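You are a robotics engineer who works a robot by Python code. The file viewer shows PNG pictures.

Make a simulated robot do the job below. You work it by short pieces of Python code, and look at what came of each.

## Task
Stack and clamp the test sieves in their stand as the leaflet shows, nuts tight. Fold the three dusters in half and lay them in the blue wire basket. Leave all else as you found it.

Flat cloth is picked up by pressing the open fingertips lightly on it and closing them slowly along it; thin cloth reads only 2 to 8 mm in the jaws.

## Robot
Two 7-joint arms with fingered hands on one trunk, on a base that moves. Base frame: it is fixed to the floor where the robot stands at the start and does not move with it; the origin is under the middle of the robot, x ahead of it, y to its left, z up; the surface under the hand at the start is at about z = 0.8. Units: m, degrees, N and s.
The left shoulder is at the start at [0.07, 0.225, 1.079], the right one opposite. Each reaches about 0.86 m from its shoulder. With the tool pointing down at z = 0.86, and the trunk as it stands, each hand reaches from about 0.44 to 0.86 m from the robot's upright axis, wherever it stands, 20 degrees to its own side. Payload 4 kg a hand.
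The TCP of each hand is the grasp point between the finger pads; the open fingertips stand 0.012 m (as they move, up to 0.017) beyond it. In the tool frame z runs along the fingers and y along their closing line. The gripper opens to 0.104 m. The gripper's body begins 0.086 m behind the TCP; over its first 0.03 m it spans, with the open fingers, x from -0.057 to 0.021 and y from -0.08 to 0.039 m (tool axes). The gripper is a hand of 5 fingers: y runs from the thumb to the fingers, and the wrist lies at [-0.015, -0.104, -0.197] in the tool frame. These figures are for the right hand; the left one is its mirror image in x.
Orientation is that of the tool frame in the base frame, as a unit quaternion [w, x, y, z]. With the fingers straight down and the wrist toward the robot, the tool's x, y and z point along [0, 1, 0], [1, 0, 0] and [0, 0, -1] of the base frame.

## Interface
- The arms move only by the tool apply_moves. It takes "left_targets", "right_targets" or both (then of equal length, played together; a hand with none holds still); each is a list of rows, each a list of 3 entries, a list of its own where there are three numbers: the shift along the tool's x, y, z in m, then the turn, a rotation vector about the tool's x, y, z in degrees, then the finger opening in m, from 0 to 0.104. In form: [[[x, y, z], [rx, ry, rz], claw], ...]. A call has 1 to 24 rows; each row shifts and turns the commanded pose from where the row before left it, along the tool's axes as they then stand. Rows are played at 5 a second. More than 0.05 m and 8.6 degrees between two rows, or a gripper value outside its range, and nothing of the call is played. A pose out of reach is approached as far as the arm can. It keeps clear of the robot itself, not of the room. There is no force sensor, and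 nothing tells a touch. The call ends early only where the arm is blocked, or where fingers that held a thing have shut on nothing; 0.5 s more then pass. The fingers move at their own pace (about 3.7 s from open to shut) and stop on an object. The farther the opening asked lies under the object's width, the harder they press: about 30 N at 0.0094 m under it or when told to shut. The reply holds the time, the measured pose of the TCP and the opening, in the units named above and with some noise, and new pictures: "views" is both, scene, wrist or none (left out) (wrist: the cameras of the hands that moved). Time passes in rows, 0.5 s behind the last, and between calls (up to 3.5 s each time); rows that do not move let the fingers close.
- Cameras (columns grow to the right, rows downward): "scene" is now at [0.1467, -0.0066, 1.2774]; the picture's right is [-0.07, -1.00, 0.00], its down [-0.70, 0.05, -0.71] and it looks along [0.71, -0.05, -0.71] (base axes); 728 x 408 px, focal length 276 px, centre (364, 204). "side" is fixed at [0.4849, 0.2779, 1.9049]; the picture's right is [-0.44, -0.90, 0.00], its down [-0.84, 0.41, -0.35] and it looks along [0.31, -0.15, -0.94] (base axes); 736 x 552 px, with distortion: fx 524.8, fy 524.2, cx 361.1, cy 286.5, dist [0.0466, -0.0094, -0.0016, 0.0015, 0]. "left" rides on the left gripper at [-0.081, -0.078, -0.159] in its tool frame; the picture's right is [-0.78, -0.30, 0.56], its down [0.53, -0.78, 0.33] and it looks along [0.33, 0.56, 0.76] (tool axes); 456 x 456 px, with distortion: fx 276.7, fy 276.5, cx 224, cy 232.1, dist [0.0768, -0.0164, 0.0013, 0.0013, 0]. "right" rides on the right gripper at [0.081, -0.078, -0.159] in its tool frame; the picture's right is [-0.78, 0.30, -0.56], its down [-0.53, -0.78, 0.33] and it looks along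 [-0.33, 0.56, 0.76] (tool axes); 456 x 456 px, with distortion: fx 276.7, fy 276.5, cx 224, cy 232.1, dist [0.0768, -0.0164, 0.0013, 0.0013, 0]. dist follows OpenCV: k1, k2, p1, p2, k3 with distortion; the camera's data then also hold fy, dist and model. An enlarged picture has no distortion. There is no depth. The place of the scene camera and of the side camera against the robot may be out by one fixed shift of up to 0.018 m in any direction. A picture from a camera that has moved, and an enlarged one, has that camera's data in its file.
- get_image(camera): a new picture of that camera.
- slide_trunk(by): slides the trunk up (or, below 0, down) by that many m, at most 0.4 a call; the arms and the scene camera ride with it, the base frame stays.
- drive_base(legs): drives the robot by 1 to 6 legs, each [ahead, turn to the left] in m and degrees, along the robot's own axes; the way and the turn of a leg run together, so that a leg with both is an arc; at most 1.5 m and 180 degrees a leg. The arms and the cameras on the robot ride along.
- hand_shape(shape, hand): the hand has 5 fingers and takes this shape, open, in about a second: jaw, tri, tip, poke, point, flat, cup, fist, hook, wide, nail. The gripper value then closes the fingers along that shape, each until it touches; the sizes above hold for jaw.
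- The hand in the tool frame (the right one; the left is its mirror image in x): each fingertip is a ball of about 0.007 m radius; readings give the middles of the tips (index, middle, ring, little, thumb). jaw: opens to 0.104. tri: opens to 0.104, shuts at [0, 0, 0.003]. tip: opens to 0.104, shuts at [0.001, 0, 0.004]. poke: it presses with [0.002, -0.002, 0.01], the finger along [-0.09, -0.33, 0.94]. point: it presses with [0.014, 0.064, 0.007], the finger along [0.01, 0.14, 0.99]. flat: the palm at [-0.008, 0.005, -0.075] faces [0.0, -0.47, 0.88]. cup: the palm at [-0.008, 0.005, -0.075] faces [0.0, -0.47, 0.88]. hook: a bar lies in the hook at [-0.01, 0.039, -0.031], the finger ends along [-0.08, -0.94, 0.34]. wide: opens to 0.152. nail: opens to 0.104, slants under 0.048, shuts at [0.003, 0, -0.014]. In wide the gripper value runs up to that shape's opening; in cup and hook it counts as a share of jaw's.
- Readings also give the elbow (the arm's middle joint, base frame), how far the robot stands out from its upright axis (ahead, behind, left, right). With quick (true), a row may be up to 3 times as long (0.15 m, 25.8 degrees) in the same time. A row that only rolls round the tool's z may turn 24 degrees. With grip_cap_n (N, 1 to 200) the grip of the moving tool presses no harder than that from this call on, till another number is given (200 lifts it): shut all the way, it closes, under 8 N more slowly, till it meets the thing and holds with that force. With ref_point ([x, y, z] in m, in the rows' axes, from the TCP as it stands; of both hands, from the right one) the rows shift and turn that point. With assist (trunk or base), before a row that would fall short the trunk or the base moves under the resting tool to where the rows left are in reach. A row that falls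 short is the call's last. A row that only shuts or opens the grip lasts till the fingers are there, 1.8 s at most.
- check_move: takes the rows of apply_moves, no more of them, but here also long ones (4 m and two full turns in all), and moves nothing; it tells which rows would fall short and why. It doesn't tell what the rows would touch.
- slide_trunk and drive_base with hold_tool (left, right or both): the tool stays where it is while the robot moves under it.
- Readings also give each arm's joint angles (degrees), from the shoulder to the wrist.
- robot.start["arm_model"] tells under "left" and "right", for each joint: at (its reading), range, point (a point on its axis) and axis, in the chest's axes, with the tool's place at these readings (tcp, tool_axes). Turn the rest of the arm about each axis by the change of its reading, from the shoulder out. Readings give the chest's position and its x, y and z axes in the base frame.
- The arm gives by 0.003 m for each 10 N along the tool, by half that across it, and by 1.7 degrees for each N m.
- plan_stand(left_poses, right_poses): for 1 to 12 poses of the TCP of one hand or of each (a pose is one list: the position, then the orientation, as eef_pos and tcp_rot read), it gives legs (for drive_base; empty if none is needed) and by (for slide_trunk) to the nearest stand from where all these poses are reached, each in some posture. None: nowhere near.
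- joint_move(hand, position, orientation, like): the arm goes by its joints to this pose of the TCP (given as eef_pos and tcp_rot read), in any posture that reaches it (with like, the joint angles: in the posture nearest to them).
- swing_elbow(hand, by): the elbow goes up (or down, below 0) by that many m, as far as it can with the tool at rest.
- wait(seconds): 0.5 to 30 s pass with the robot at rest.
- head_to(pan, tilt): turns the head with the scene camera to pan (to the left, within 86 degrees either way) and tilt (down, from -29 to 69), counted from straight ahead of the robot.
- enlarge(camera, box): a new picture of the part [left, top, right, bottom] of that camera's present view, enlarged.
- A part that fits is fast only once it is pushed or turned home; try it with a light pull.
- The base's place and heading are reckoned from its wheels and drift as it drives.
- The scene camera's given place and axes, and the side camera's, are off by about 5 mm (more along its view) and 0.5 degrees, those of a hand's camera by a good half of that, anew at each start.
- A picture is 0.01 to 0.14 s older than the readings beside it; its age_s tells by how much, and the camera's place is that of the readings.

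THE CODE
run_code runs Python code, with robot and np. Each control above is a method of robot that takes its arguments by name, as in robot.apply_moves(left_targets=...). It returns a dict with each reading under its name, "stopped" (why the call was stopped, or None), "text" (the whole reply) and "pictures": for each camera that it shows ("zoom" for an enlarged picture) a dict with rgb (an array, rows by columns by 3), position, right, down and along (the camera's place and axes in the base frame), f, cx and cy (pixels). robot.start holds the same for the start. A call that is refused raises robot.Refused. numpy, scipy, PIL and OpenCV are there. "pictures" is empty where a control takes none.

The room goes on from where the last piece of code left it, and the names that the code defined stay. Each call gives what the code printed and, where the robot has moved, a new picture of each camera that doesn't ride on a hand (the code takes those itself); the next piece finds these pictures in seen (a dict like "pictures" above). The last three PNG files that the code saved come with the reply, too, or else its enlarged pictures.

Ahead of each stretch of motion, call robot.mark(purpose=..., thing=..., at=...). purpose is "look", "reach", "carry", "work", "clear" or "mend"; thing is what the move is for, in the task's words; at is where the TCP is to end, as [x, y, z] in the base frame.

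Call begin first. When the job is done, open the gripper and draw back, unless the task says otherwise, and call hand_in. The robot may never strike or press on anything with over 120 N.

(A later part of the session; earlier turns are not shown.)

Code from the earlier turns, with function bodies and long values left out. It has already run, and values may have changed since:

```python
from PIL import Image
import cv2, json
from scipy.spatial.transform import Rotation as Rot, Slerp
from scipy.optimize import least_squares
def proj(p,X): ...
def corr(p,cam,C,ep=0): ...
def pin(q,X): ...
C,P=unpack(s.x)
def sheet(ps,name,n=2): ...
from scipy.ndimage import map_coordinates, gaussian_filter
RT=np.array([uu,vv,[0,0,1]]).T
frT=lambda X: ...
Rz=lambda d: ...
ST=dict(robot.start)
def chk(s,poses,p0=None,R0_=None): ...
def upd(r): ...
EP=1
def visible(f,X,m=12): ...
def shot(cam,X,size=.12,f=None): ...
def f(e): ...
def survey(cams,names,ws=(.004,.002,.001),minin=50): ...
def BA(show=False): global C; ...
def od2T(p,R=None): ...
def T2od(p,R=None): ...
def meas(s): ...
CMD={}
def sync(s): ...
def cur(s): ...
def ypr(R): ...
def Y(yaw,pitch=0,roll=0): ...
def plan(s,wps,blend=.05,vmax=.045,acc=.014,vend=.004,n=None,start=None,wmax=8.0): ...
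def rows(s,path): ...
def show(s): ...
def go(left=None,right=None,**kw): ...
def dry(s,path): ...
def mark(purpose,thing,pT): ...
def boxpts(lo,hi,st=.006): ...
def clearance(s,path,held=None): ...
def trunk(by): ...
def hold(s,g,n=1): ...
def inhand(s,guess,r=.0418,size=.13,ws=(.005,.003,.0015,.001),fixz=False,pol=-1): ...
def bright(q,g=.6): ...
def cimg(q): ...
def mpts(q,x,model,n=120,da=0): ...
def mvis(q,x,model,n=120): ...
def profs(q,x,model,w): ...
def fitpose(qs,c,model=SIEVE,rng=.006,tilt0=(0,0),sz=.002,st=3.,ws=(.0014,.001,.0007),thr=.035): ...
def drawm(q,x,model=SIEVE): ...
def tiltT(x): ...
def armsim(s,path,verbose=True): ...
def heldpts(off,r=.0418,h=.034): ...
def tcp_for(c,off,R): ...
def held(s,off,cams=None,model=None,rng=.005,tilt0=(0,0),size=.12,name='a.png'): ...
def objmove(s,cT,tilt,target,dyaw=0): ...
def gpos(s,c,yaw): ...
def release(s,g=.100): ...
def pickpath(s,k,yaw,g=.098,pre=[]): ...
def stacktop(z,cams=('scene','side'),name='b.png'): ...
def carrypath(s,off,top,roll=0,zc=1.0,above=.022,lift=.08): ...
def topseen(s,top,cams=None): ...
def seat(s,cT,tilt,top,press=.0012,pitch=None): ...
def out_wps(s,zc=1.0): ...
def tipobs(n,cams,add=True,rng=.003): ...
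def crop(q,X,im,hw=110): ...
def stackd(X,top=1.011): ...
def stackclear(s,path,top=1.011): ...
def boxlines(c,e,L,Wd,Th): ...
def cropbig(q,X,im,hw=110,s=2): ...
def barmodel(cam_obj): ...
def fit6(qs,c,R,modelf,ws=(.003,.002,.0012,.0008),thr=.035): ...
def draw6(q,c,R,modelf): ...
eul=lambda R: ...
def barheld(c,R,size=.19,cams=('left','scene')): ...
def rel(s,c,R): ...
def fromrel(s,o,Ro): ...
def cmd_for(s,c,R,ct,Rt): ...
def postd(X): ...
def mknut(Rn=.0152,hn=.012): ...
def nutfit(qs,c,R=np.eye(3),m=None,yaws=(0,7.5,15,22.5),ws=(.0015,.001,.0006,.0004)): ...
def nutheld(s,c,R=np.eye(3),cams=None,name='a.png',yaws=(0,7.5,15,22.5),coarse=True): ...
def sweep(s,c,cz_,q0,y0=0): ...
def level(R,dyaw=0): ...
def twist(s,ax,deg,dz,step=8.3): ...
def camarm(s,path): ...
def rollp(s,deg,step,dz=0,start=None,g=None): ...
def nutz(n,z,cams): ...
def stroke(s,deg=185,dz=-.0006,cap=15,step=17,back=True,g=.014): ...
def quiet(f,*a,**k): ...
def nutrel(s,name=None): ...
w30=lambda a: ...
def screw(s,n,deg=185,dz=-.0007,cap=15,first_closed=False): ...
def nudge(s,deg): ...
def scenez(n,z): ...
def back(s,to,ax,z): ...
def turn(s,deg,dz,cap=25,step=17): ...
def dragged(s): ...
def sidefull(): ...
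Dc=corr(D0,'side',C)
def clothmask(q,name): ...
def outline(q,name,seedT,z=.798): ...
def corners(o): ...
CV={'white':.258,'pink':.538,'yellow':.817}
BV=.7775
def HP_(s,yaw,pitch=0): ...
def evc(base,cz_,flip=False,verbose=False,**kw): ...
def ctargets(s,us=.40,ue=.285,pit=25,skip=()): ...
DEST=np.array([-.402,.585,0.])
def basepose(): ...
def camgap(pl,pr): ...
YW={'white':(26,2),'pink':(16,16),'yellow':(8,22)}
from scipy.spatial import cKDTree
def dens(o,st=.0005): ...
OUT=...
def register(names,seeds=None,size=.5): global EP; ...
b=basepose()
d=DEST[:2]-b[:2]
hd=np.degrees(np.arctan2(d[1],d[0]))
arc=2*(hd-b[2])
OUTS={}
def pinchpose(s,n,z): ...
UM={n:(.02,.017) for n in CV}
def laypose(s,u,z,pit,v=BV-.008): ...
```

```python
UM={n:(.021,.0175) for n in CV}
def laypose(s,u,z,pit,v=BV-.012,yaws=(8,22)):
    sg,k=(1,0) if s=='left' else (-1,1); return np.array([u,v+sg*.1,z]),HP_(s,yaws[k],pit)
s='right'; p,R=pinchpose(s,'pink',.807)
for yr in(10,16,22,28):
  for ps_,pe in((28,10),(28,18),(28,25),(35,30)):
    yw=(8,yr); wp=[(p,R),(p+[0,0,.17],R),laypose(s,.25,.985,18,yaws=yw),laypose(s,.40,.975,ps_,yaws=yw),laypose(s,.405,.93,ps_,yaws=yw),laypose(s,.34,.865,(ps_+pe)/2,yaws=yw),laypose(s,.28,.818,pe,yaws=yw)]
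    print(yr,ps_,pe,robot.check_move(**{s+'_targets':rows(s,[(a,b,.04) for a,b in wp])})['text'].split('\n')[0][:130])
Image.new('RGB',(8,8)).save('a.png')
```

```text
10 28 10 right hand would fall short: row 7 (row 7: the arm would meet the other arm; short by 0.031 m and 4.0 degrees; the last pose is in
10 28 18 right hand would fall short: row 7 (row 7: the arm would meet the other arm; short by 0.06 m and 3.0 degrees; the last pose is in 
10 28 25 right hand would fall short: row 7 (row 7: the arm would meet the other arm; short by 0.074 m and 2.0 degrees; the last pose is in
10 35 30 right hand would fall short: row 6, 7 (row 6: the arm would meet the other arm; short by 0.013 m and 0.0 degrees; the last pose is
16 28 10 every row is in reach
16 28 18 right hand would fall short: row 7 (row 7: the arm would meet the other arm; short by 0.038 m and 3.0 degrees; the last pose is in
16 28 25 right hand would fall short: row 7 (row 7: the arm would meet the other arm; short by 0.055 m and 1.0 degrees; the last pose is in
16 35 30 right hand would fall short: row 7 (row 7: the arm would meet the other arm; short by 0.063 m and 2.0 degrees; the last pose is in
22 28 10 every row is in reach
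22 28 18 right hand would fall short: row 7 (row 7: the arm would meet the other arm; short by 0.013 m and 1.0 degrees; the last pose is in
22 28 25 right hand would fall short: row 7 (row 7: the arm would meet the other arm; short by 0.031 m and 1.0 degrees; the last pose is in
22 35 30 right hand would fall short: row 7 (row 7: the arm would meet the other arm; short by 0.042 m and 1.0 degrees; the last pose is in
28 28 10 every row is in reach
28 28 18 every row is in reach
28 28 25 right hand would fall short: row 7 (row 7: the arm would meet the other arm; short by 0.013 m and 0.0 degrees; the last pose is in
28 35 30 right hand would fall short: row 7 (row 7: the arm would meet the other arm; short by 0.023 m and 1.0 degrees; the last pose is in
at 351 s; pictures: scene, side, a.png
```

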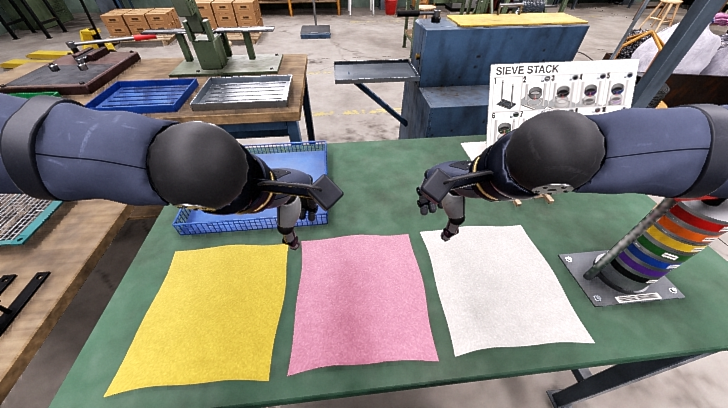

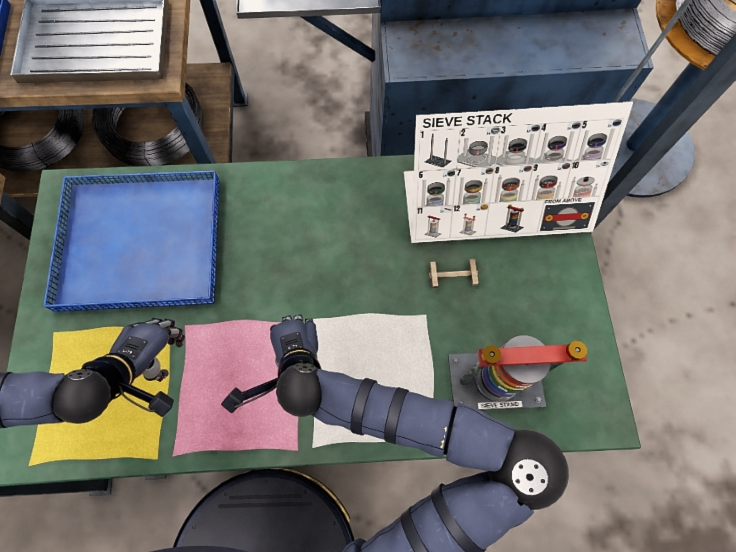

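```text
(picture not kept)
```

```python
def plan2(wps,blend=.05,vmax=.04,acc=.010,vend=.004,wmax=7.5):
    """wps: (fn(s)->(pos,R), grip[, vmax]); both hands on one clock"""
    m=len(wps); ts=np.linspace(0,m,m*200+1); bl=np.broadcast_to(blend,(max(m-1,1),)); H={}
    PP={s:[cur(s)[0]]+[np.array(w[0](s)[0],float) for w in wps] for s in('left','right')}
    L=[max(np.linalg.norm(PP[s][i+1]-PP[s][i]) for s in PP) for i in range(m)]
    for s,Ps in PP.items():
        X=np.array([np.interp(ts,range(m+1),np.array(Ps)[:,k]) for k in range(3)]).T
        for i in range(1,m):
            if min(L[i-1],L[i])<1e-6 or bl[i-1]<=0: continue
            f0=min(bl[i-1]/L[i-1],.5); f1=min(bl[i-1]/L[i],.5); a,b=i-f0,i+f1; A=Ps[i]+(Ps[i-1]-Ps[i])*f0; Bq=Ps[i]+(Ps[i+1]-Ps[i])*f1; k=(ts>=a)&(ts<=b)
            t=np.where(ts[k]<i,.5*(ts[k]-a)/(i-a),.5+.5*(ts[k]-i)/(b-i))[:,None]; X[k]=(1-t)**2*A+2*t*(1-t)*Ps[i]+t*t*Bq
        H[s]=(X,Slerp(range(m+1),Rot.from_matrix(np.array([cur(s)[1]]+[w[0](s)[1] for w in wps]))))
    ds=np.full(len(ts)-1,1e-7)
    for X,sl in H.values():
        RR=sl(ts); ds=np.maximum(ds,np.maximum(np.linalg.norm(np.diff(X,axis=0),axis=1),np.degrees((RR[:-1].inv()*RR[1:]).magnitude())/wmax*vmax))
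    Vs=np.array([w[2] if len(w)>2 else vmax for w in wps]); v=np.r_[np.minimum(Vs[np.minimum(ts[:-1].astype(int),m-1)],vmax),vend]; v[0]=min(v[0],.004)
    for i in range(1,len(v)): v[i]=min(v[i],np.sqrt(v[i-1]**2+2*acc*ds[i-1]))
    for i in range(len(v)-2,-1,-1): v[i]=min(v[i],np.sqrt(v[i+1]**2+2*acc*ds[i]))
    tt=np.r_[0,np.cumsum(2*ds/(v[1:]+v[:-1]))]; N=int(np.ceil(tt[-1])); tq=np.clip(np.interp(np.linspace(0,tt[-1],N+1)[1:],tt,ts),0,m)
    return {s:[(np.array([np.interp(t,ts,X[:,k]) for k in range(3)]),sl(t).as_matrix(),float(wps[min(int(np.ceil(t-1e-9)),m)-1][1])) for t in tq] for s,(X,sl) in H.items()}
def dry2(pa):
    k=max(1,int(np.ceil(len(pa['left'])/24))); r=robot.check_move(**{s+'_targets':rows(s,v[::-1][::k][::-1]) for s,v in pa.items()})
    print(len(pa['left']),'rows; gap',round(camgap(pa['left'],pa['right']),3),[l[:170] for l in r['text'].split('\n') if 'fingertips' not in l])
PIN=lambda n,z:(lambda s:pinchpose(s,n,z))
LAY=lambda u,z,pit,**k:(lambda s:laypose(s,u,z,pit,**k))
for us,ps_,pe in((.405,28,22),(.42,32,25)):
    pa=plan2([(PIN('pink',.807),.04),(PIN('pink',.98),.04),(LAY(us-.01,.985,ps_),.04),(LAY(us,.935,ps_),.04),(LAY(us-.125,.818,pe),.04)],blend=[0,.05,.02,.02]); dry2(pa); armsim('right',pa['right'])
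for n in('yellow','white'):
    pa=plan2([(PIN(n,.88),.04),(PIN(n,.807),.04),(PIN(n,.98),.04)],blend=[.03,0]); dry2(pa); armsim('right',pa['right']); clearance('right',pa['right'])
Image.new('RGB',(8,8)).save('a.png')
```

```text
28 rows; gap 0.026 ['every row is in reach']
forearm clear mm 87.0 row 5 joint margin 5.0 err 0.0 lowest elbow 1.103 end q [  91.   -1. -119.   69. -149.   43.  -93.] elbow [-0.012  0.368  1.103]
29 rows; gap 0.026 ['every row is in reach']
forearm clear mm 87.0 row 5 joint margin 5.0 err 0.0 lowest elbow 1.094 end q [  89.   -2. -119.   66. -153.   43.  -92.] elbow [-0.013  0.372  1.094]
18 rows; gap 0.027 ['every row is in reach']
forearm clear mm 170.0 row 3 joint margin 10.0 err 0.0 lowest elbow 1.153 end q [ 116.    0.  -99.  107. -107.   71.  -90.] elbow [-0.043  0.364  1.249]
clear hand/wrist/load mm [ 259.  260. 9000.] at rows [0 0 0]
17 rows; gap 0.027 ['every row is in reach']
forearm clear mm 42.0 row 9 joint margin 9.0 err 0.0 lowest elbow 1.08 end q [ 130.   97. -113.  124. -100.   71. -155.] elbow [-0.366  0.026  1.089]
clear hand/wrist/load mm [  11.   13. 9000.] at rows [13 12  0]
at 351 s; pictures: scene, side, a.png
```

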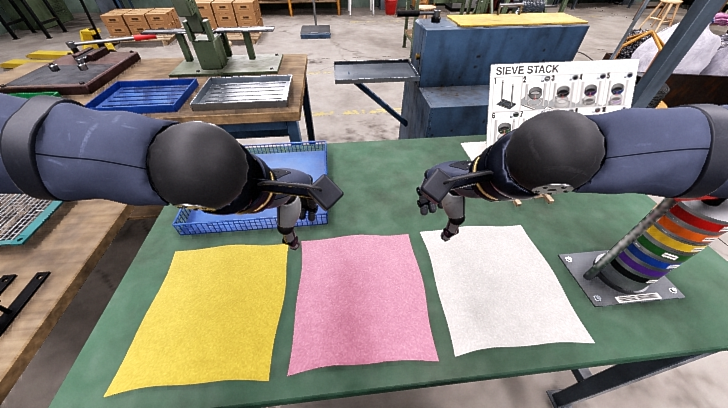

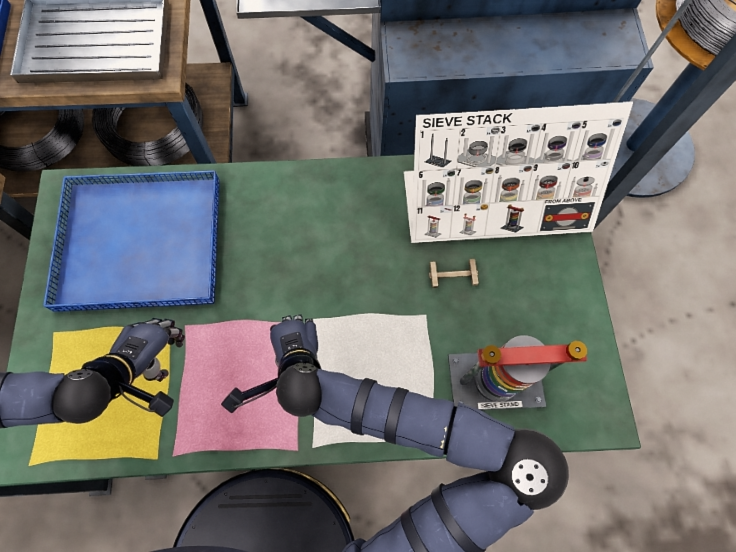

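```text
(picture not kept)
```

```python
for s in('left','right'): CMD[s][0]=CMD[s][0]+[0,0,.0008]
mark('reach','pink duster',[.018,.538,.807])
pa=plan2([(PIN('pink',.86),.044),(PIN('pink',.815),.044,.025),(PIN('pink',.8065),.044,.004)],blend=[.03,0],vend=.002); go(**pa)
print(ST['left_fingertips'],ST['right_fingertips'])
def handviews(name='a.png',size=.16):
    sheet([bright(shot(s,frT(meas(s)[0]),size=size),.85) for s in('left','right')],name)
handviews()
```

```text
left at [0.0205 0.6378 0.8125] [-16.   -1.1   0.2] off mm [-0.5 -0.2  6. ] w 0.0439 elbow [-0.035  0.955  1.146] q [99.3, 32.0, -122.8, 132.2, 35.2, -68.2, 104.1] chest 1.1102
right at [0.0169 0.4391 0.8127] [16.  -1.  -0.6] off mm [-0.6  1.1  6.2] w 0.0443 elbow [-0.116  0.114  1.133] q [98.3, 47.5, -123.2, 134.8, -147.5, 60.8, -90.3] chest 1.1102
[[-0.0063, 0.0293, 0.0042], [0.0114, 0.0288, 0.0039], [0.0271, 0.0301, 0.0004], [0.0427, 0.0317, -0.0118], [0.0001, -0.0289, 0.0028]] [[0.0057, 0.0291, 0.0048], [-0.0113, 0.0303, 0.0047], [-0.0283, 0.0299, 0.0002], [-0.042, 0.0316, -0.0118], [-0.0011, -0.0293, 0.0032]]
at 353 s; pictures: scene, side, a.png
```

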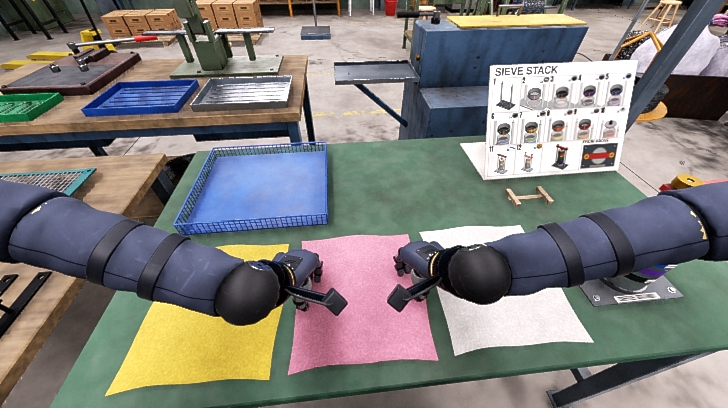

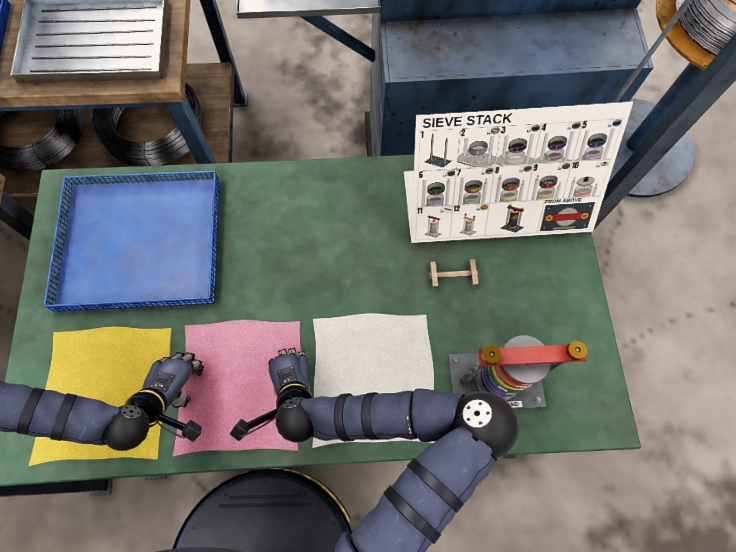

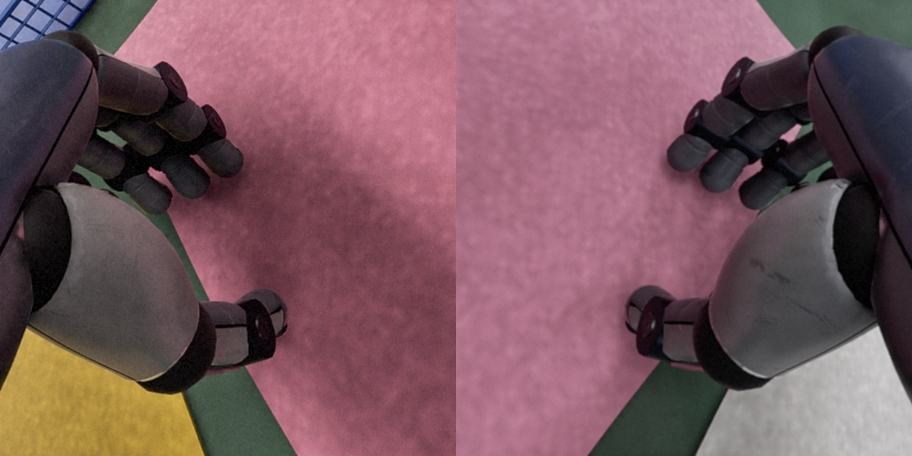

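```python
mark('work','pink duster',[.018,.538,.812])
def pinch(n,z=.8100):
    gs=[.044,.040,.036,.032,.028,.024,.020,.016,0.]
    go(**{s:[(*pinchpose(s,n,z),g) for g in gs] for s in('left','right')},grip_cap_n=30); print(ST['left_fingertips'],ST['right_fingertips'])
pinch('pink'); handviews()
```

```text
STOPPED stopped in row 9 (right hand): the held thing left the tool; the commanded pose is now the measured one
t: 358.0
left_eef_pos: [0.7896, 0.4859, 0.812]
left_tcp_rot: [0.01, 0.908, 0.418, 0.006]
left_gripper_width: 0.0
left_shape: jaw
left_fingertips: [[-0.0061, 0.0022, 0.0044], [0.0128, 0.0023, 0.002], [0.0277, -0.0008, -0.0002], [0.0426, 0.0016, -0.0116], [0.0026, 0.0058, 0.0008]]
left_joint angles: [99.2, 32.2, -122.6, 132.7, 34.7, -68.7, 104.4]
left_elbow: [0.872, 0.799, 1.145]
right_eef_pos: [0.7049, 0.3064, 0.8132]
right_tcp_rot: [0.014, 0.758, 0.652, 0.003]
right_gripper_width: 0.0
right_shape: jaw
right_fingertips: [[0.0076, 0.0035, 0.0043], [-0.0121, 0.0023, 0.0048], [-0.028, -0.0001, 0.0005], [-0.0435, 0.002, -0.0125], [-0.0014, 0.0112, -0.0017]]
right_joint angles: [98.3, 47.7, -123.0
left at [0.021  0.6374 0.812 ] [-16.   -1.3   0.1] off mm [-0.  -0.6  2. ] w 0.0 elbow [-0.034  0.956  1.145] q [99.2, 32.2, -122.6, 132.7, 34.7, -68.7, 104.4] chest 1.1095
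right at [0.0185 0.439  0.8132] [15.9 -1.4 -0.8] off mm [1.  1.  3.2] w 0.0 elbow [-0.117  0.114  1.133] q [98.3, 47.7, -123.0, 135.3, -148.1, 61.5, -90.0] chest 1.1095
Traceback (most recent call last):
  File "code102", line 6, in <module>
    pinch('pink'); handviews()
    ~~~~~^^^^^^^^
  File "code102", line 5, in pinch
    go(**{s:[(*pinchpose(s,n,z),g) for g in gs] for s in('left','right')},grip_cap_n=30); print(ST['left_fingertips'],ST['right_fingertips'])
    ~~^^^^^^^^^^^^^^^^^^^^^^^^^^^^^^^^^^^^^^^^^^^^^^^^^^^^^^^^^^^^^^^^^^^^^^^^^^^^^^^^^^
  File "code21", line 56, in go
    if bad: raise RuntimeError('move ended early')
            ^^^^^^^^^^^^^^^^^^^^^^^^^^^^^^^^^^^^^^
RuntimeError: move ended early
at 358 s; pictures: scene, side
```

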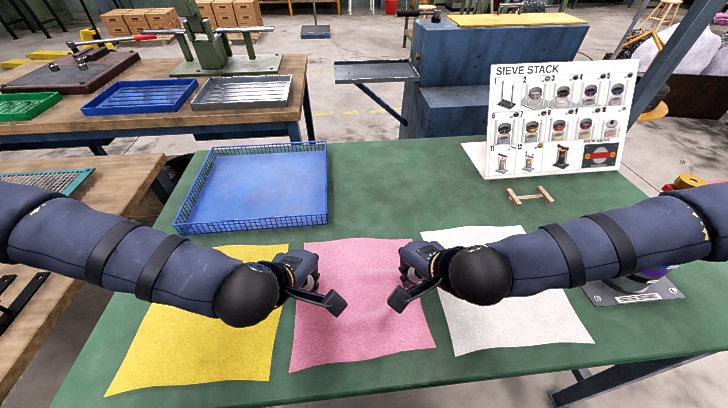

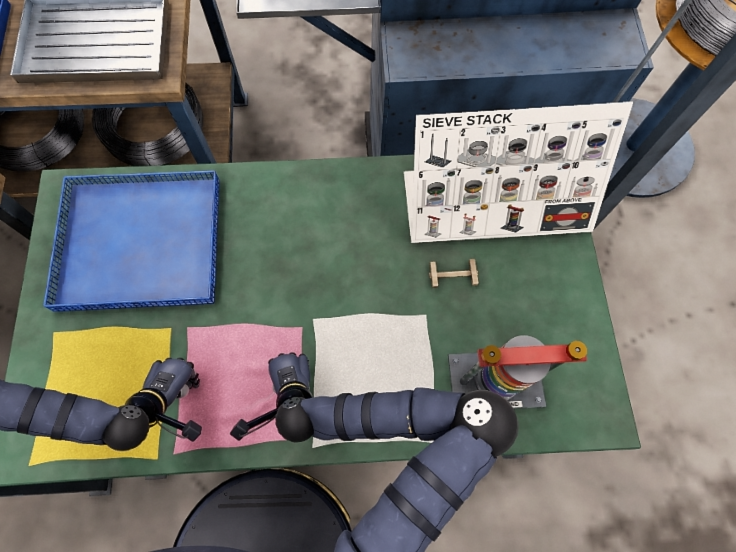

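```python
for s in('left','right'): sync(s); CMD[s][2]=0.
handviews('a.png',.11); print(ST['left_fingertips'],ST['right_fingertips'])
q=shot('scene',frT([.018,.538,.8]),size=.33); q2=shot('side',frT([.018,.538,.8]),size=.36); sheet([q,q2],'b.png')
```

```text
[[-0.0061, 0.0022, 0.0044], [0.0128, 0.0023, 0.002], [0.0277, -0.0008, -0.0002], [0.0426, 0.0016, -0.0116], [0.0026, 0.0058, 0.0008]] [[0.0076, 0.0035, 0.0043], [-0.0121, 0.0023, 0.0048], [-0.028, -0.0001, 0.0005], [-0.0435, 0.002, -0.0125], [-0.0014, 0.0112, -0.0017]]
at 365 s; pictures: a.png, b.png
```

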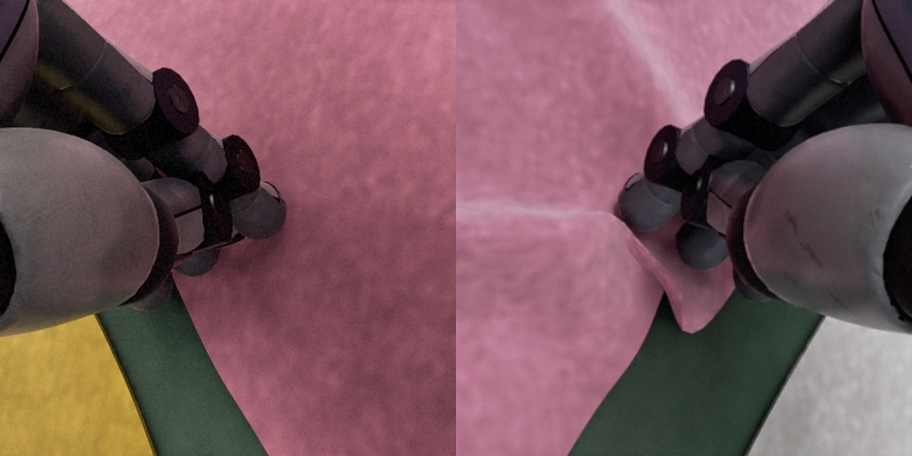

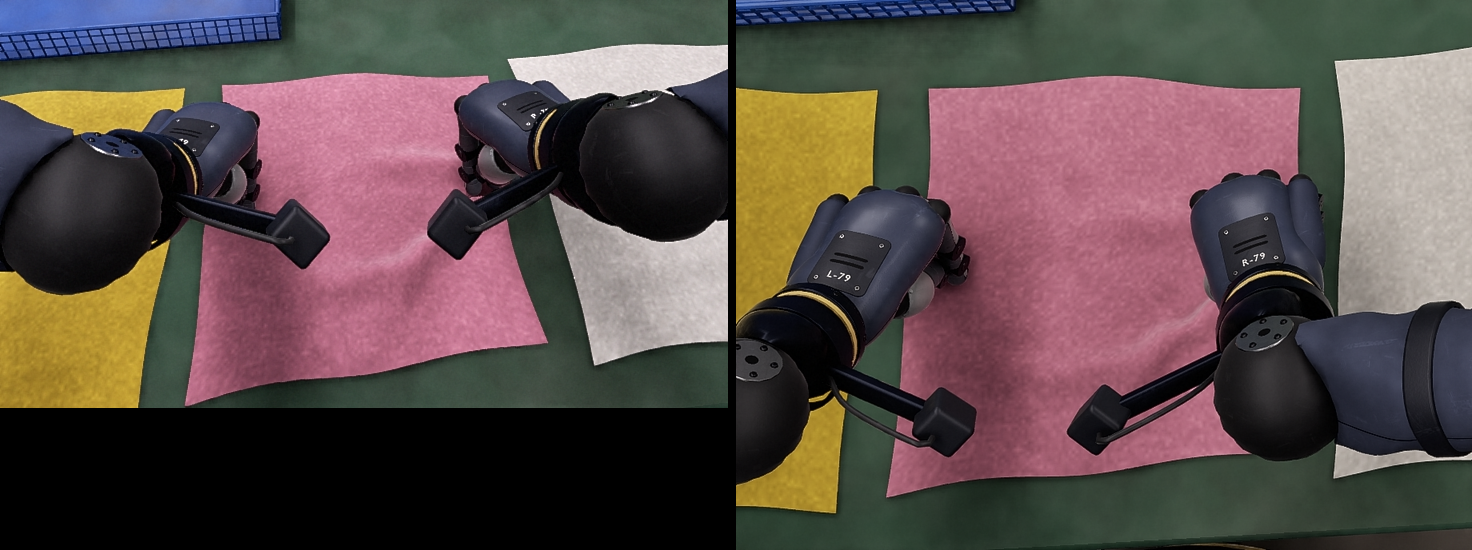

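```python
mark('mend','pink duster',[.018,.538,.83])
go(**{s:[(*pinchpose(s,'pink',.818),.02),(*pinchpose(s,'pink',.828),.05),(*pinchpose(s,'pink',.83),.078),(*pinchpose(s,'pink',.83),.078)] for s in('left','right')},grip_cap_n=10)
print(ST['left_fingertips'],ST['right_fingertips']); handviews('a.png',.2)
q=shot('scene',frT([.018,.538,.8]),size=.36); q2=shot('side',frT([.018,.538,.8]),size=.36); sheet([q,q2],'b.png')
for qq in(q,q2):
    o=outline(qq,'pink',[.1,.54,.798]); print({k:x.round(3).tolist() for k,x in corners(o).items()})
```

```text
left at [0.0213 0.6381 0.8297] [-16.   -0.8   0.1] off mm [ 0.3  0.1 -0.3] w 0.0734 elbow [-0.038  0.961  1.157] q [101.6, 33.1, -121.0, 133.5, 38.8, -68.5, 102.5] chest 1.1097
right at [0.0174 0.4375 0.8297] [16.  -0.7 -0. ] off mm [-0.1 -0.5 -0.3] w 0.0679 elbow [-0.123  0.109  1.144] q [101.2, 49.0, -122.2, 136.2, -143.5, 60.6, -92.2] chest 1.1097
[[-0.0072, 0.0449, 0.0041], [0.0109, 0.044, 0.0041], [0.0274, 0.0439, 0.0005], [0.0425, 0.0445, -0.0129], [0.0013, -0.0449, 0.0025]] [[0.0066, 0.0428, 0.0047], [-0.0125, 0.0398, 0.0034], [-0.0282, 0.0455, -0.0009], [-0.0435, 0.0454, -0.0124], [-0.0006, -0.0419, 0.0025]]
{'NR': [-0.099, 0.419], 'NL': [-0.104, 0.584], 'FR': [0.138, 0.434], 'FL': [0.15, 0.654]}
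{'NR': [-0.098, 0.437], 'NL': [-0.104, 0.582], 'FR': [0.138, 0.409], 'FL': [0.15, 0.659]}
at 366 s; pictures: scene, side, a.png, b.png
```

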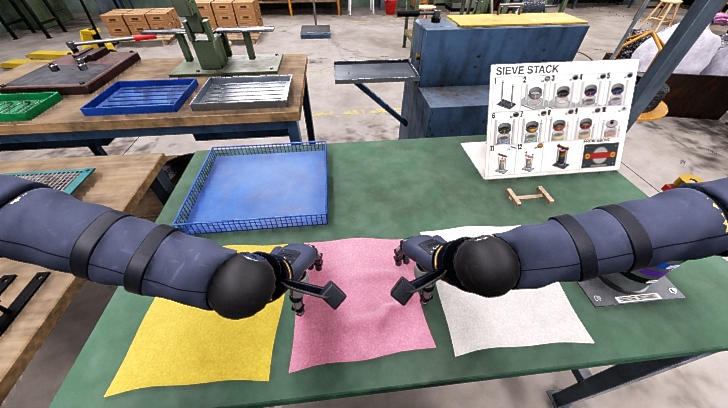

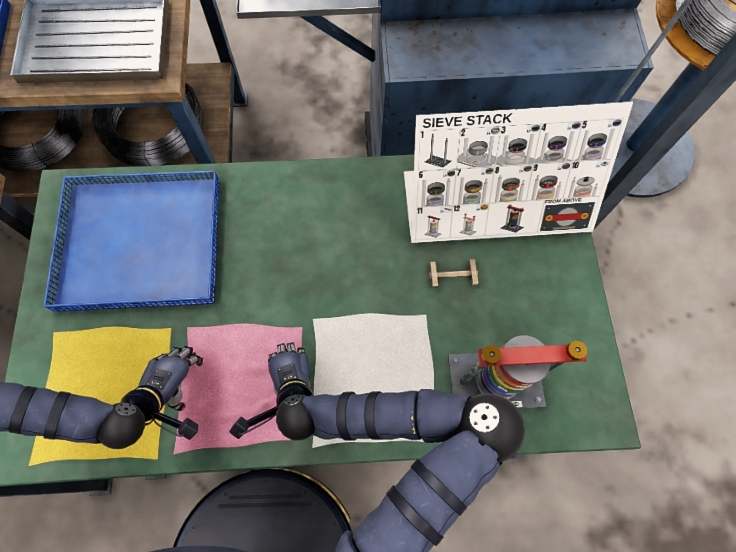

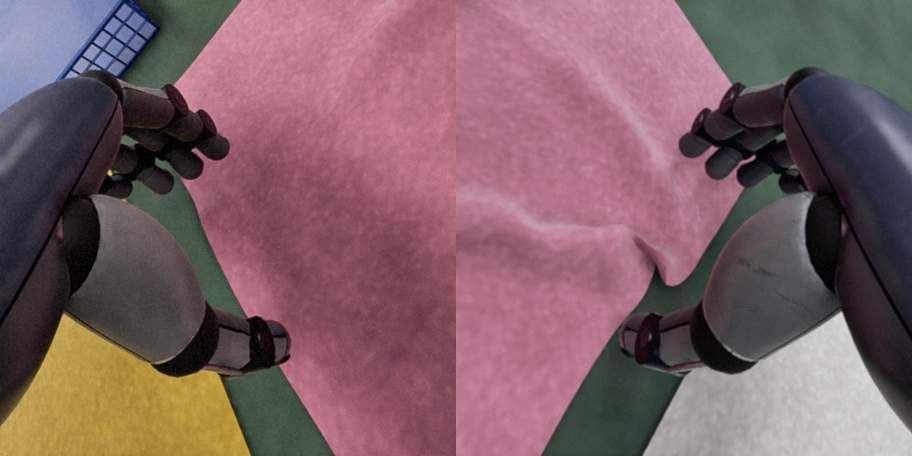

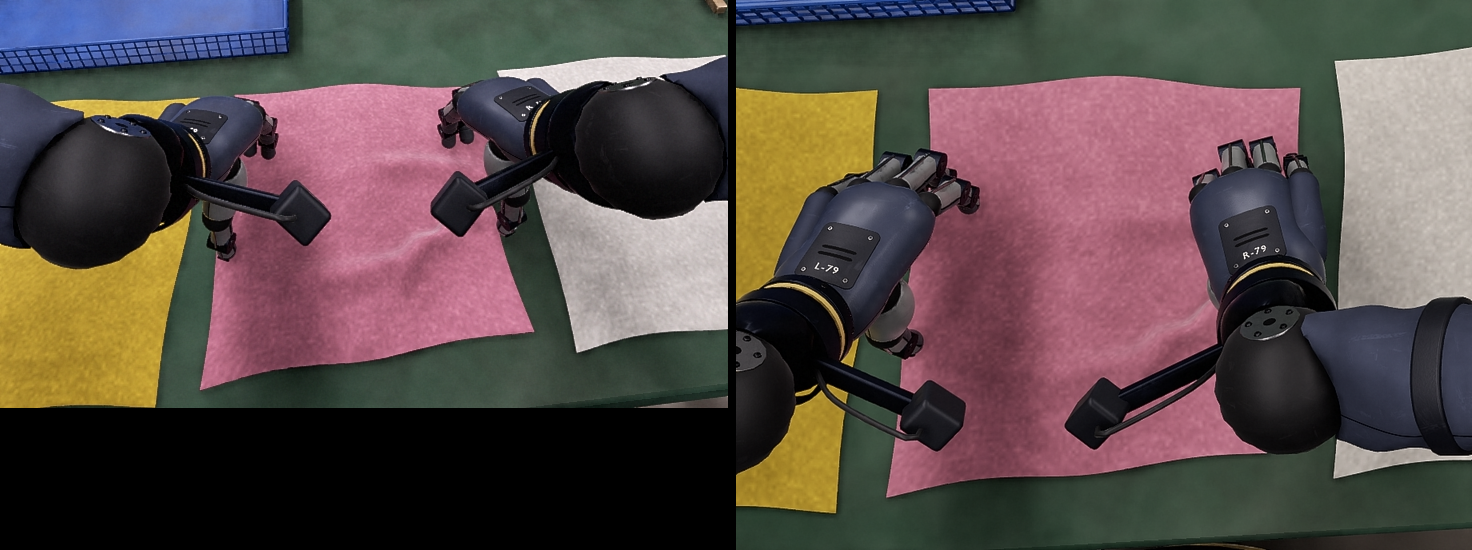

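```python
def ortho(q,box,z,res=.0005):
    u0,u1,v0,v1=box; us=np.arange(u1,u0,-res); vs=np.arange(v1,v0,-res); U,V=np.meshgrid(us,vs,indexing='ij')
    X=frT(np.c_[U.ravel(),V.ravel(),np.full(U.size,z)]); uv=(proj(q,X) if 'dist' in q else pin(q,X)).astype(np.float32)-.5
    im=cv2.remap(np.asarray(q['rgb']).astype(np.uint8),uv[:,0].reshape(U.shape),uv[:,1].reshape(U.shape),cv2.INTER_LINEAR)
    px=lambda u,v:(int(round((v1-v)/res)),int(round((u1-u)/res)))
    for u in np.arange(np.ceil(u0/.02)*.02,u1,.02):
        cv2.putText(im,'%.2f'%u,(0,px(u,v1)[1]+3),0,.33,(0,255,255),1)
        for v in np.arange(np.ceil(v0/.02)*.02,v1,.02): cv2.circle(im,px(u,v),1,(0,255,255),-1)
    for v in np.arange(np.ceil(v0/.04)*.04,v1,.04): cv2.putText(im,'%.2f'%v,(px(u1,v)[0]-12,10),0,.33,(0,255,255),1)
    return {'rgb':im,'px':px}
def fullcam(cm): return corr(robot.get_image(camera=cm)['pictures'][cm],cm,C,EP)
box=(-.14,.18,.38,.70)
ims=[ortho(shot(s,frT([.0,.538+sg*.06,.8]),size=.33),box,.799) for s,sg in(('left',1),('right',-1))]
sheet(ims,'a.png')
```

```text
at 366 s; pictures: a.png
```

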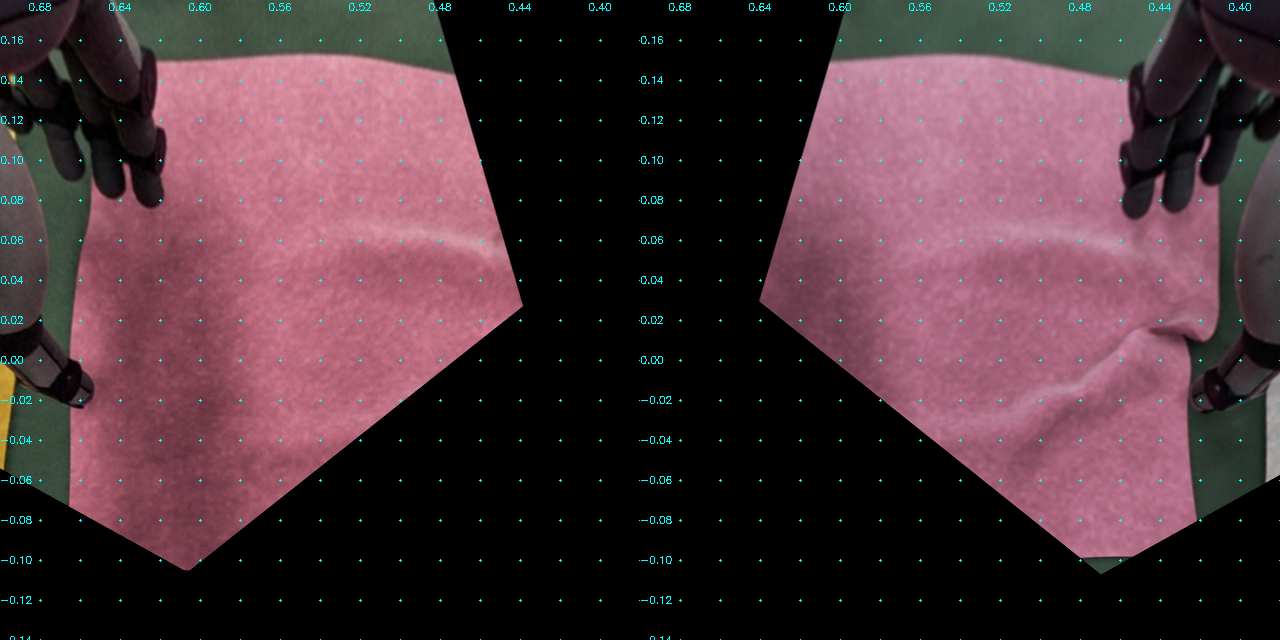

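```python
PP_={'left':(.019,.636,22),'right':(.0205,.450,12)}
def pp(z,d=None,pit=0.):
    d=d or PP_; return lambda s:(np.array([d[s][0],d[s][1],z]),HP_(s,d[s][2],pit))
pa=plan2([(pp(.820),.072,.01),(pp(.8090),.072,.004)],blend=0,vend=.002); dry2(pa); go(**pa)
def closing(gs,z,d=None,**k): go(**{s:[(*pp(z,d)(s),float(g)) for g in gs] for s in('left','right')},**k); print(ST['left_fingertips'],ST['right_fingertips'])
mark('work','pink duster',[.018,.538,.812]); closing(np.arange(.067,.02,-.005),.8090,grip_cap_n=10); handviews('a.png',.13)
```

```text
7 rows; gap 0.019 ['every row is in reach']
left at [0.02   0.6361 0.8117] [-21.8  -0.3   0. ] off mm [1.  0.1 2.7] w 0.0711 elbow [-0.039  0.964  1.149] q [100.0, 33.7, -123.3, 131.9, 35.4, -63.0, 98.2] chest 1.11
right at [0.0207 0.4503 0.8122] [11.9 -0.2  0.3] off mm [0.2 0.3 3.2] w 0.0713 elbow [-0.103  0.128  1.13 ] q [97.0, 44.4, -121.0, 133.8, -145.5, 64.5, -86.0] chest 1.11
left at [0.0211 0.6354 0.811 ] [-21.9  -0.3  -0.1] off mm [ 2.1 -0.6  2. ] w 0.0218 elbow [-0.039  0.964  1.148] q [99.9, 33.7, -123.3, 131.8, 35.2, -62.8, 98.3] chest 1.1098
right at [0.0222 0.4518 0.8117] [12.2 -0.3  0.2] off mm [1.7 1.8 2.7] w 0.022 elbow [-0.101  0.129  1.13 ] q [97.0, 44.1, -120.9, 133.6, -145.7, 64.7, -85.9] chest 1.1098
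[[-0.0048, 0.0139, 0.0034], [0.012, 0.0166, 0.0035], [0.0282, 0.0139, -0.0003], [0.0429, 0.0155, -0.0119], [-0.0012, -0.0071, -0.0001]] [[0.0068, 0.0167, 0.0041], [-0.0108, 0.0168, 0.0029], [-0.0275, 0.0151, 0.0], [-0.0432, 0.0167, -0.012], [0.0003, -0.0072, -0.0003]]
at 374 s; pictures: scene, side, a.png
```

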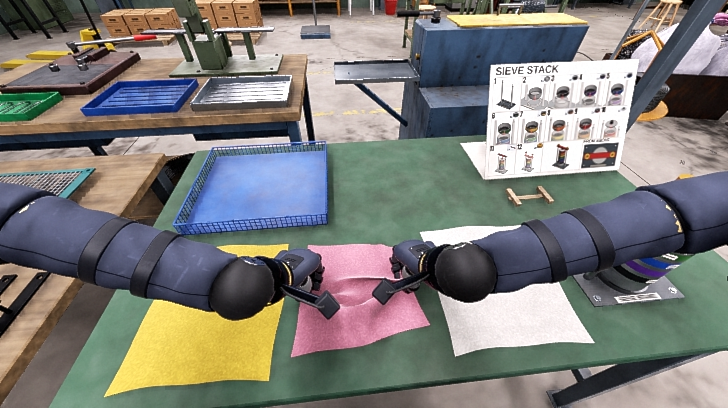

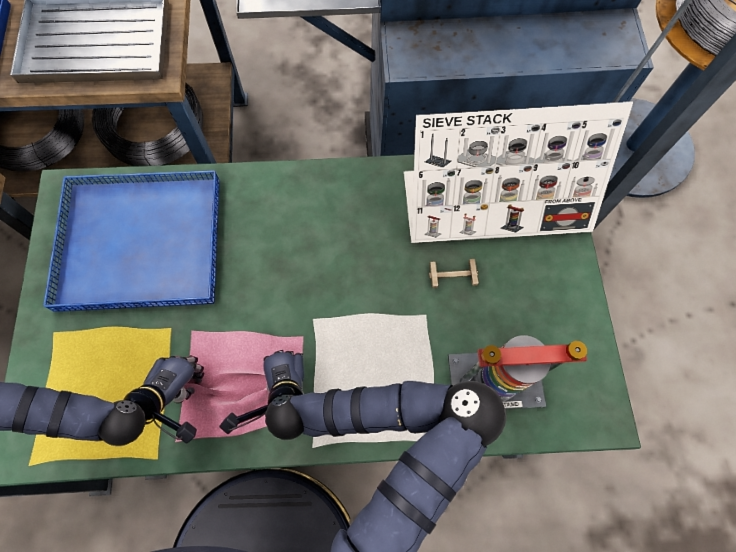

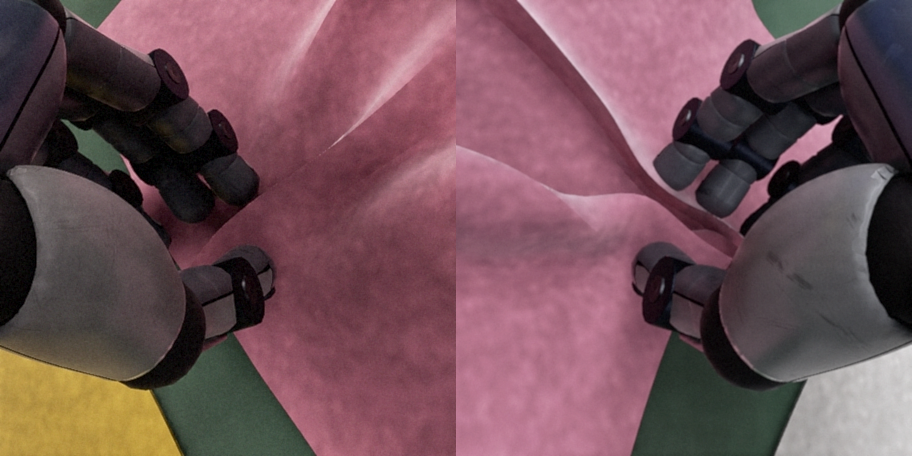

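```python
closing([.017,.012,.004],.8095); handviews('a.png',.11)
```

```text
left at [0.021  0.6348 0.8119] [-21.9  -0.3  -0.2] off mm [ 2.  -1.2  2.4] w 0.0131 elbow [-0.039  0.964  1.148] q [100.0, 33.7, -123.2, 131.8, 35.4, -62.8, 98.3] chest 1.1098
right at [0.0224 0.4511 0.8118] [12.  -0.3  0.2] off mm [1.9 1.1 2.3] w 0.0166 elbow [-0.101  0.129  1.13 ] q [97.0, 44.2, -120.9, 133.6, -145.7, 64.6, -85.9] chest 1.1098
[[-0.006, 0.0118, 0.0042], [0.01, 0.012, 0.0013], [0.0275, 0.0104, -0.0003], [0.0429, 0.0109, -0.0121], [-0.0003, -0.0042, 0.0007]] [[0.0061, 0.0151, 0.0037], [-0.0112, 0.0137, 0.0028], [-0.0272, 0.011, -0.0001], [-0.0435, 0.0123, -0.0122], [0.0009, -0.0045, 0.0002]]
at 375 s; pictures: scene, side, a.png
```

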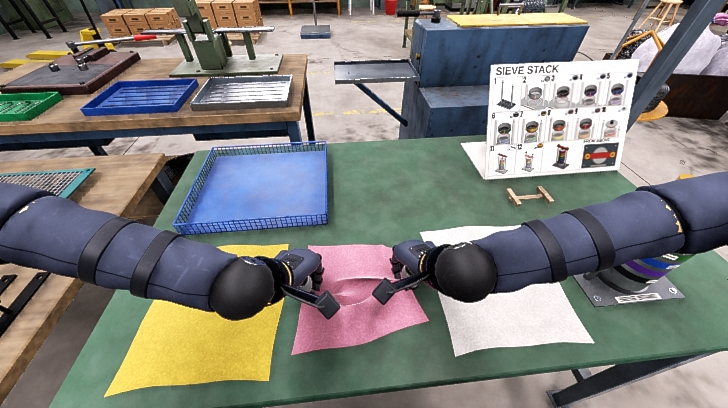

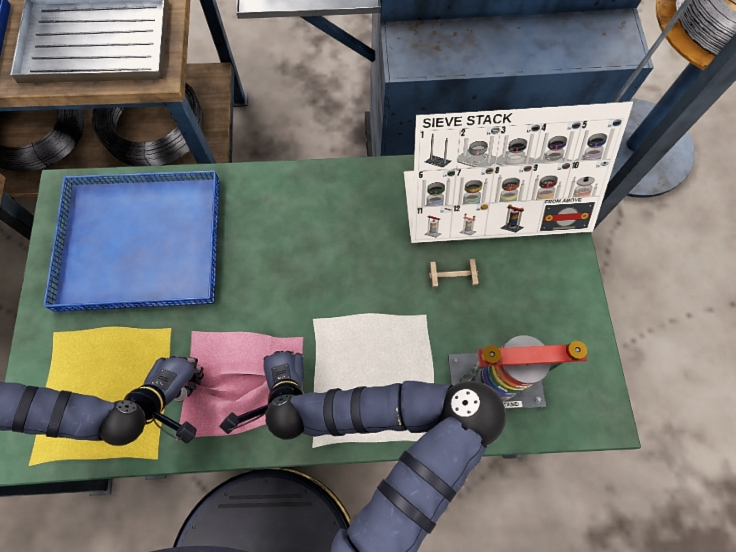

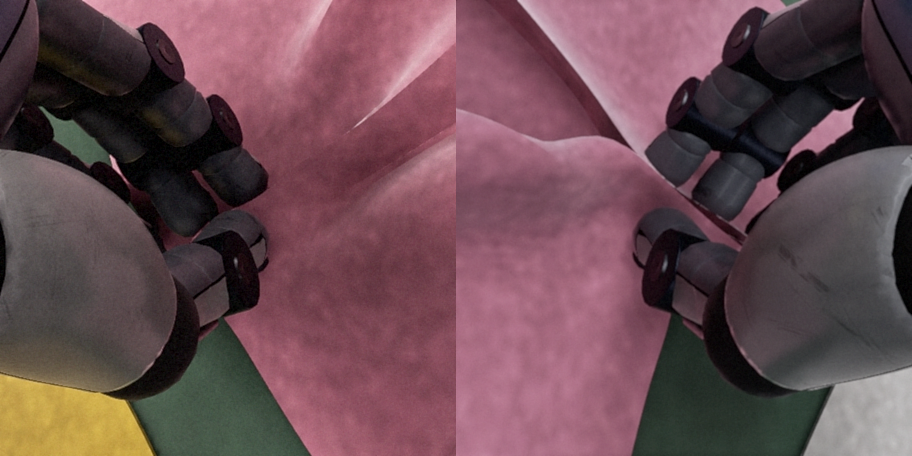

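```python
mark('work','pink duster',[.018,.538,.98])
pa=plan2([(pp(.86),.004,.012)],vend=.006); go(**pa); print(ST['left_fingertips'],ST['right_fingertips']); handviews('a.png',.13)
sheet([shot('scene',frT([.018,.538,.82]),size=.3)],'b.png')
```

```text
left at [0.0195 0.6358 0.8597] [-21.9   0.1  -0.1] off mm [ 0.5 -0.2 -0.3] w 0.0094 elbow [-0.051  0.971  1.185] q [107.6, 35.1, -120.2, 134.5, 45.7, -62.9, 94.8] chest 1.1101
right at [0.0204 0.4497 0.8597] [12.   0.2  0.1] off mm [-0.1 -0.3 -0.3] w 0.0115 elbow [-0.112  0.123  1.163] q [104.8, 45.7, -118.3, 136.4, -135.1, 65.6, -89.6] chest 1.1101
[[-0.0062, 0.01, 0.0031], [0.0115, 0.0105, 0.0027], [0.0278, 0.0067, 0.0009], [0.0432, 0.0085, -0.0125], [-0.0003, -0.0042, 0.0007]] [[0.0055, 0.0119, 0.0029], [-0.011, 0.0133, 0.0031], [-0.0272, 0.0095, -0.0002], [-0.0427, 0.0101, -0.0116], [0.0009, -0.0053, 0.001]]
at 377 s; pictures: scene, side, a.png, b.png
```

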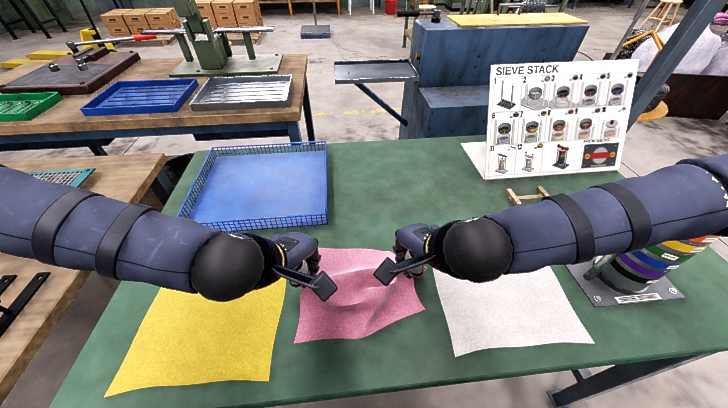

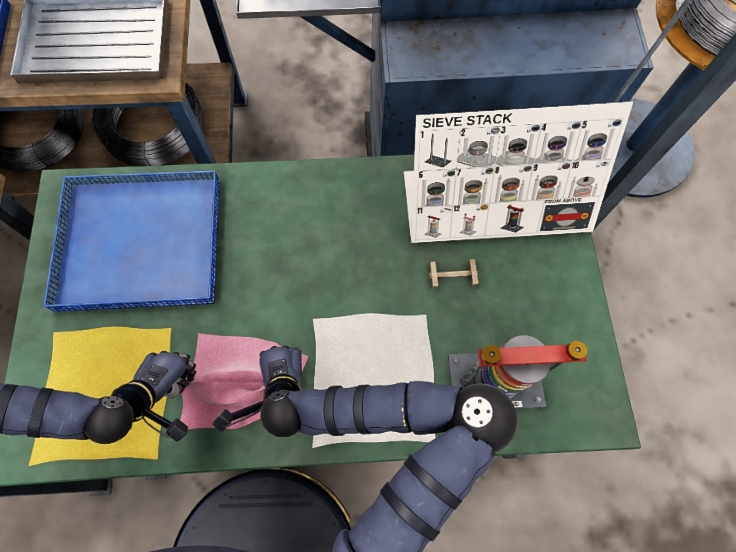

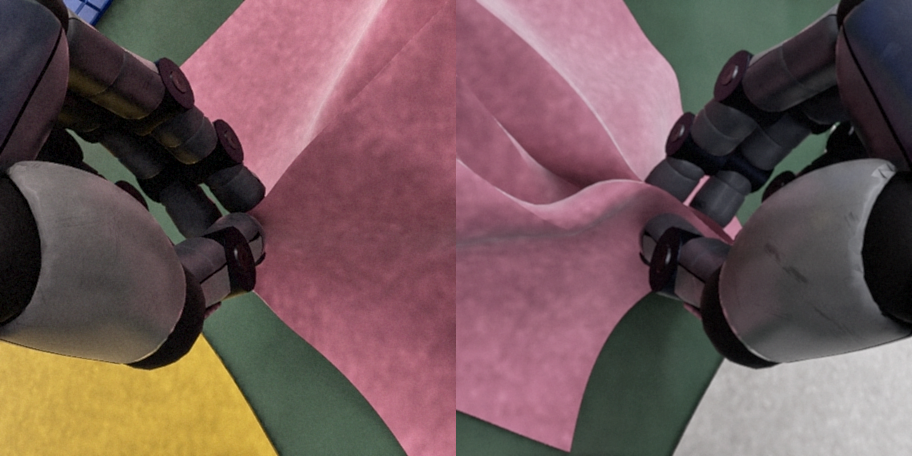

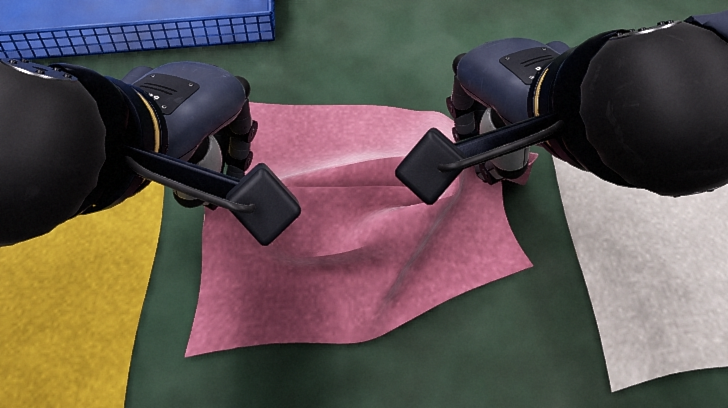

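```python
sheet([bright(shot(s,frT(meas(s)[0]+[0,-.04*sg,-.03]),size=.26),.7) for s,sg in(('left',1),('right',-1))]+[bright(shot('left',frT(meas('left')[0]),size=.06),.5)],'a.png',3)
sheet([shot('side',frT([.018,.538,.82]),size=.26)],'b.png')
```

```text
at 377 s; pictures: a.png, b.png
```

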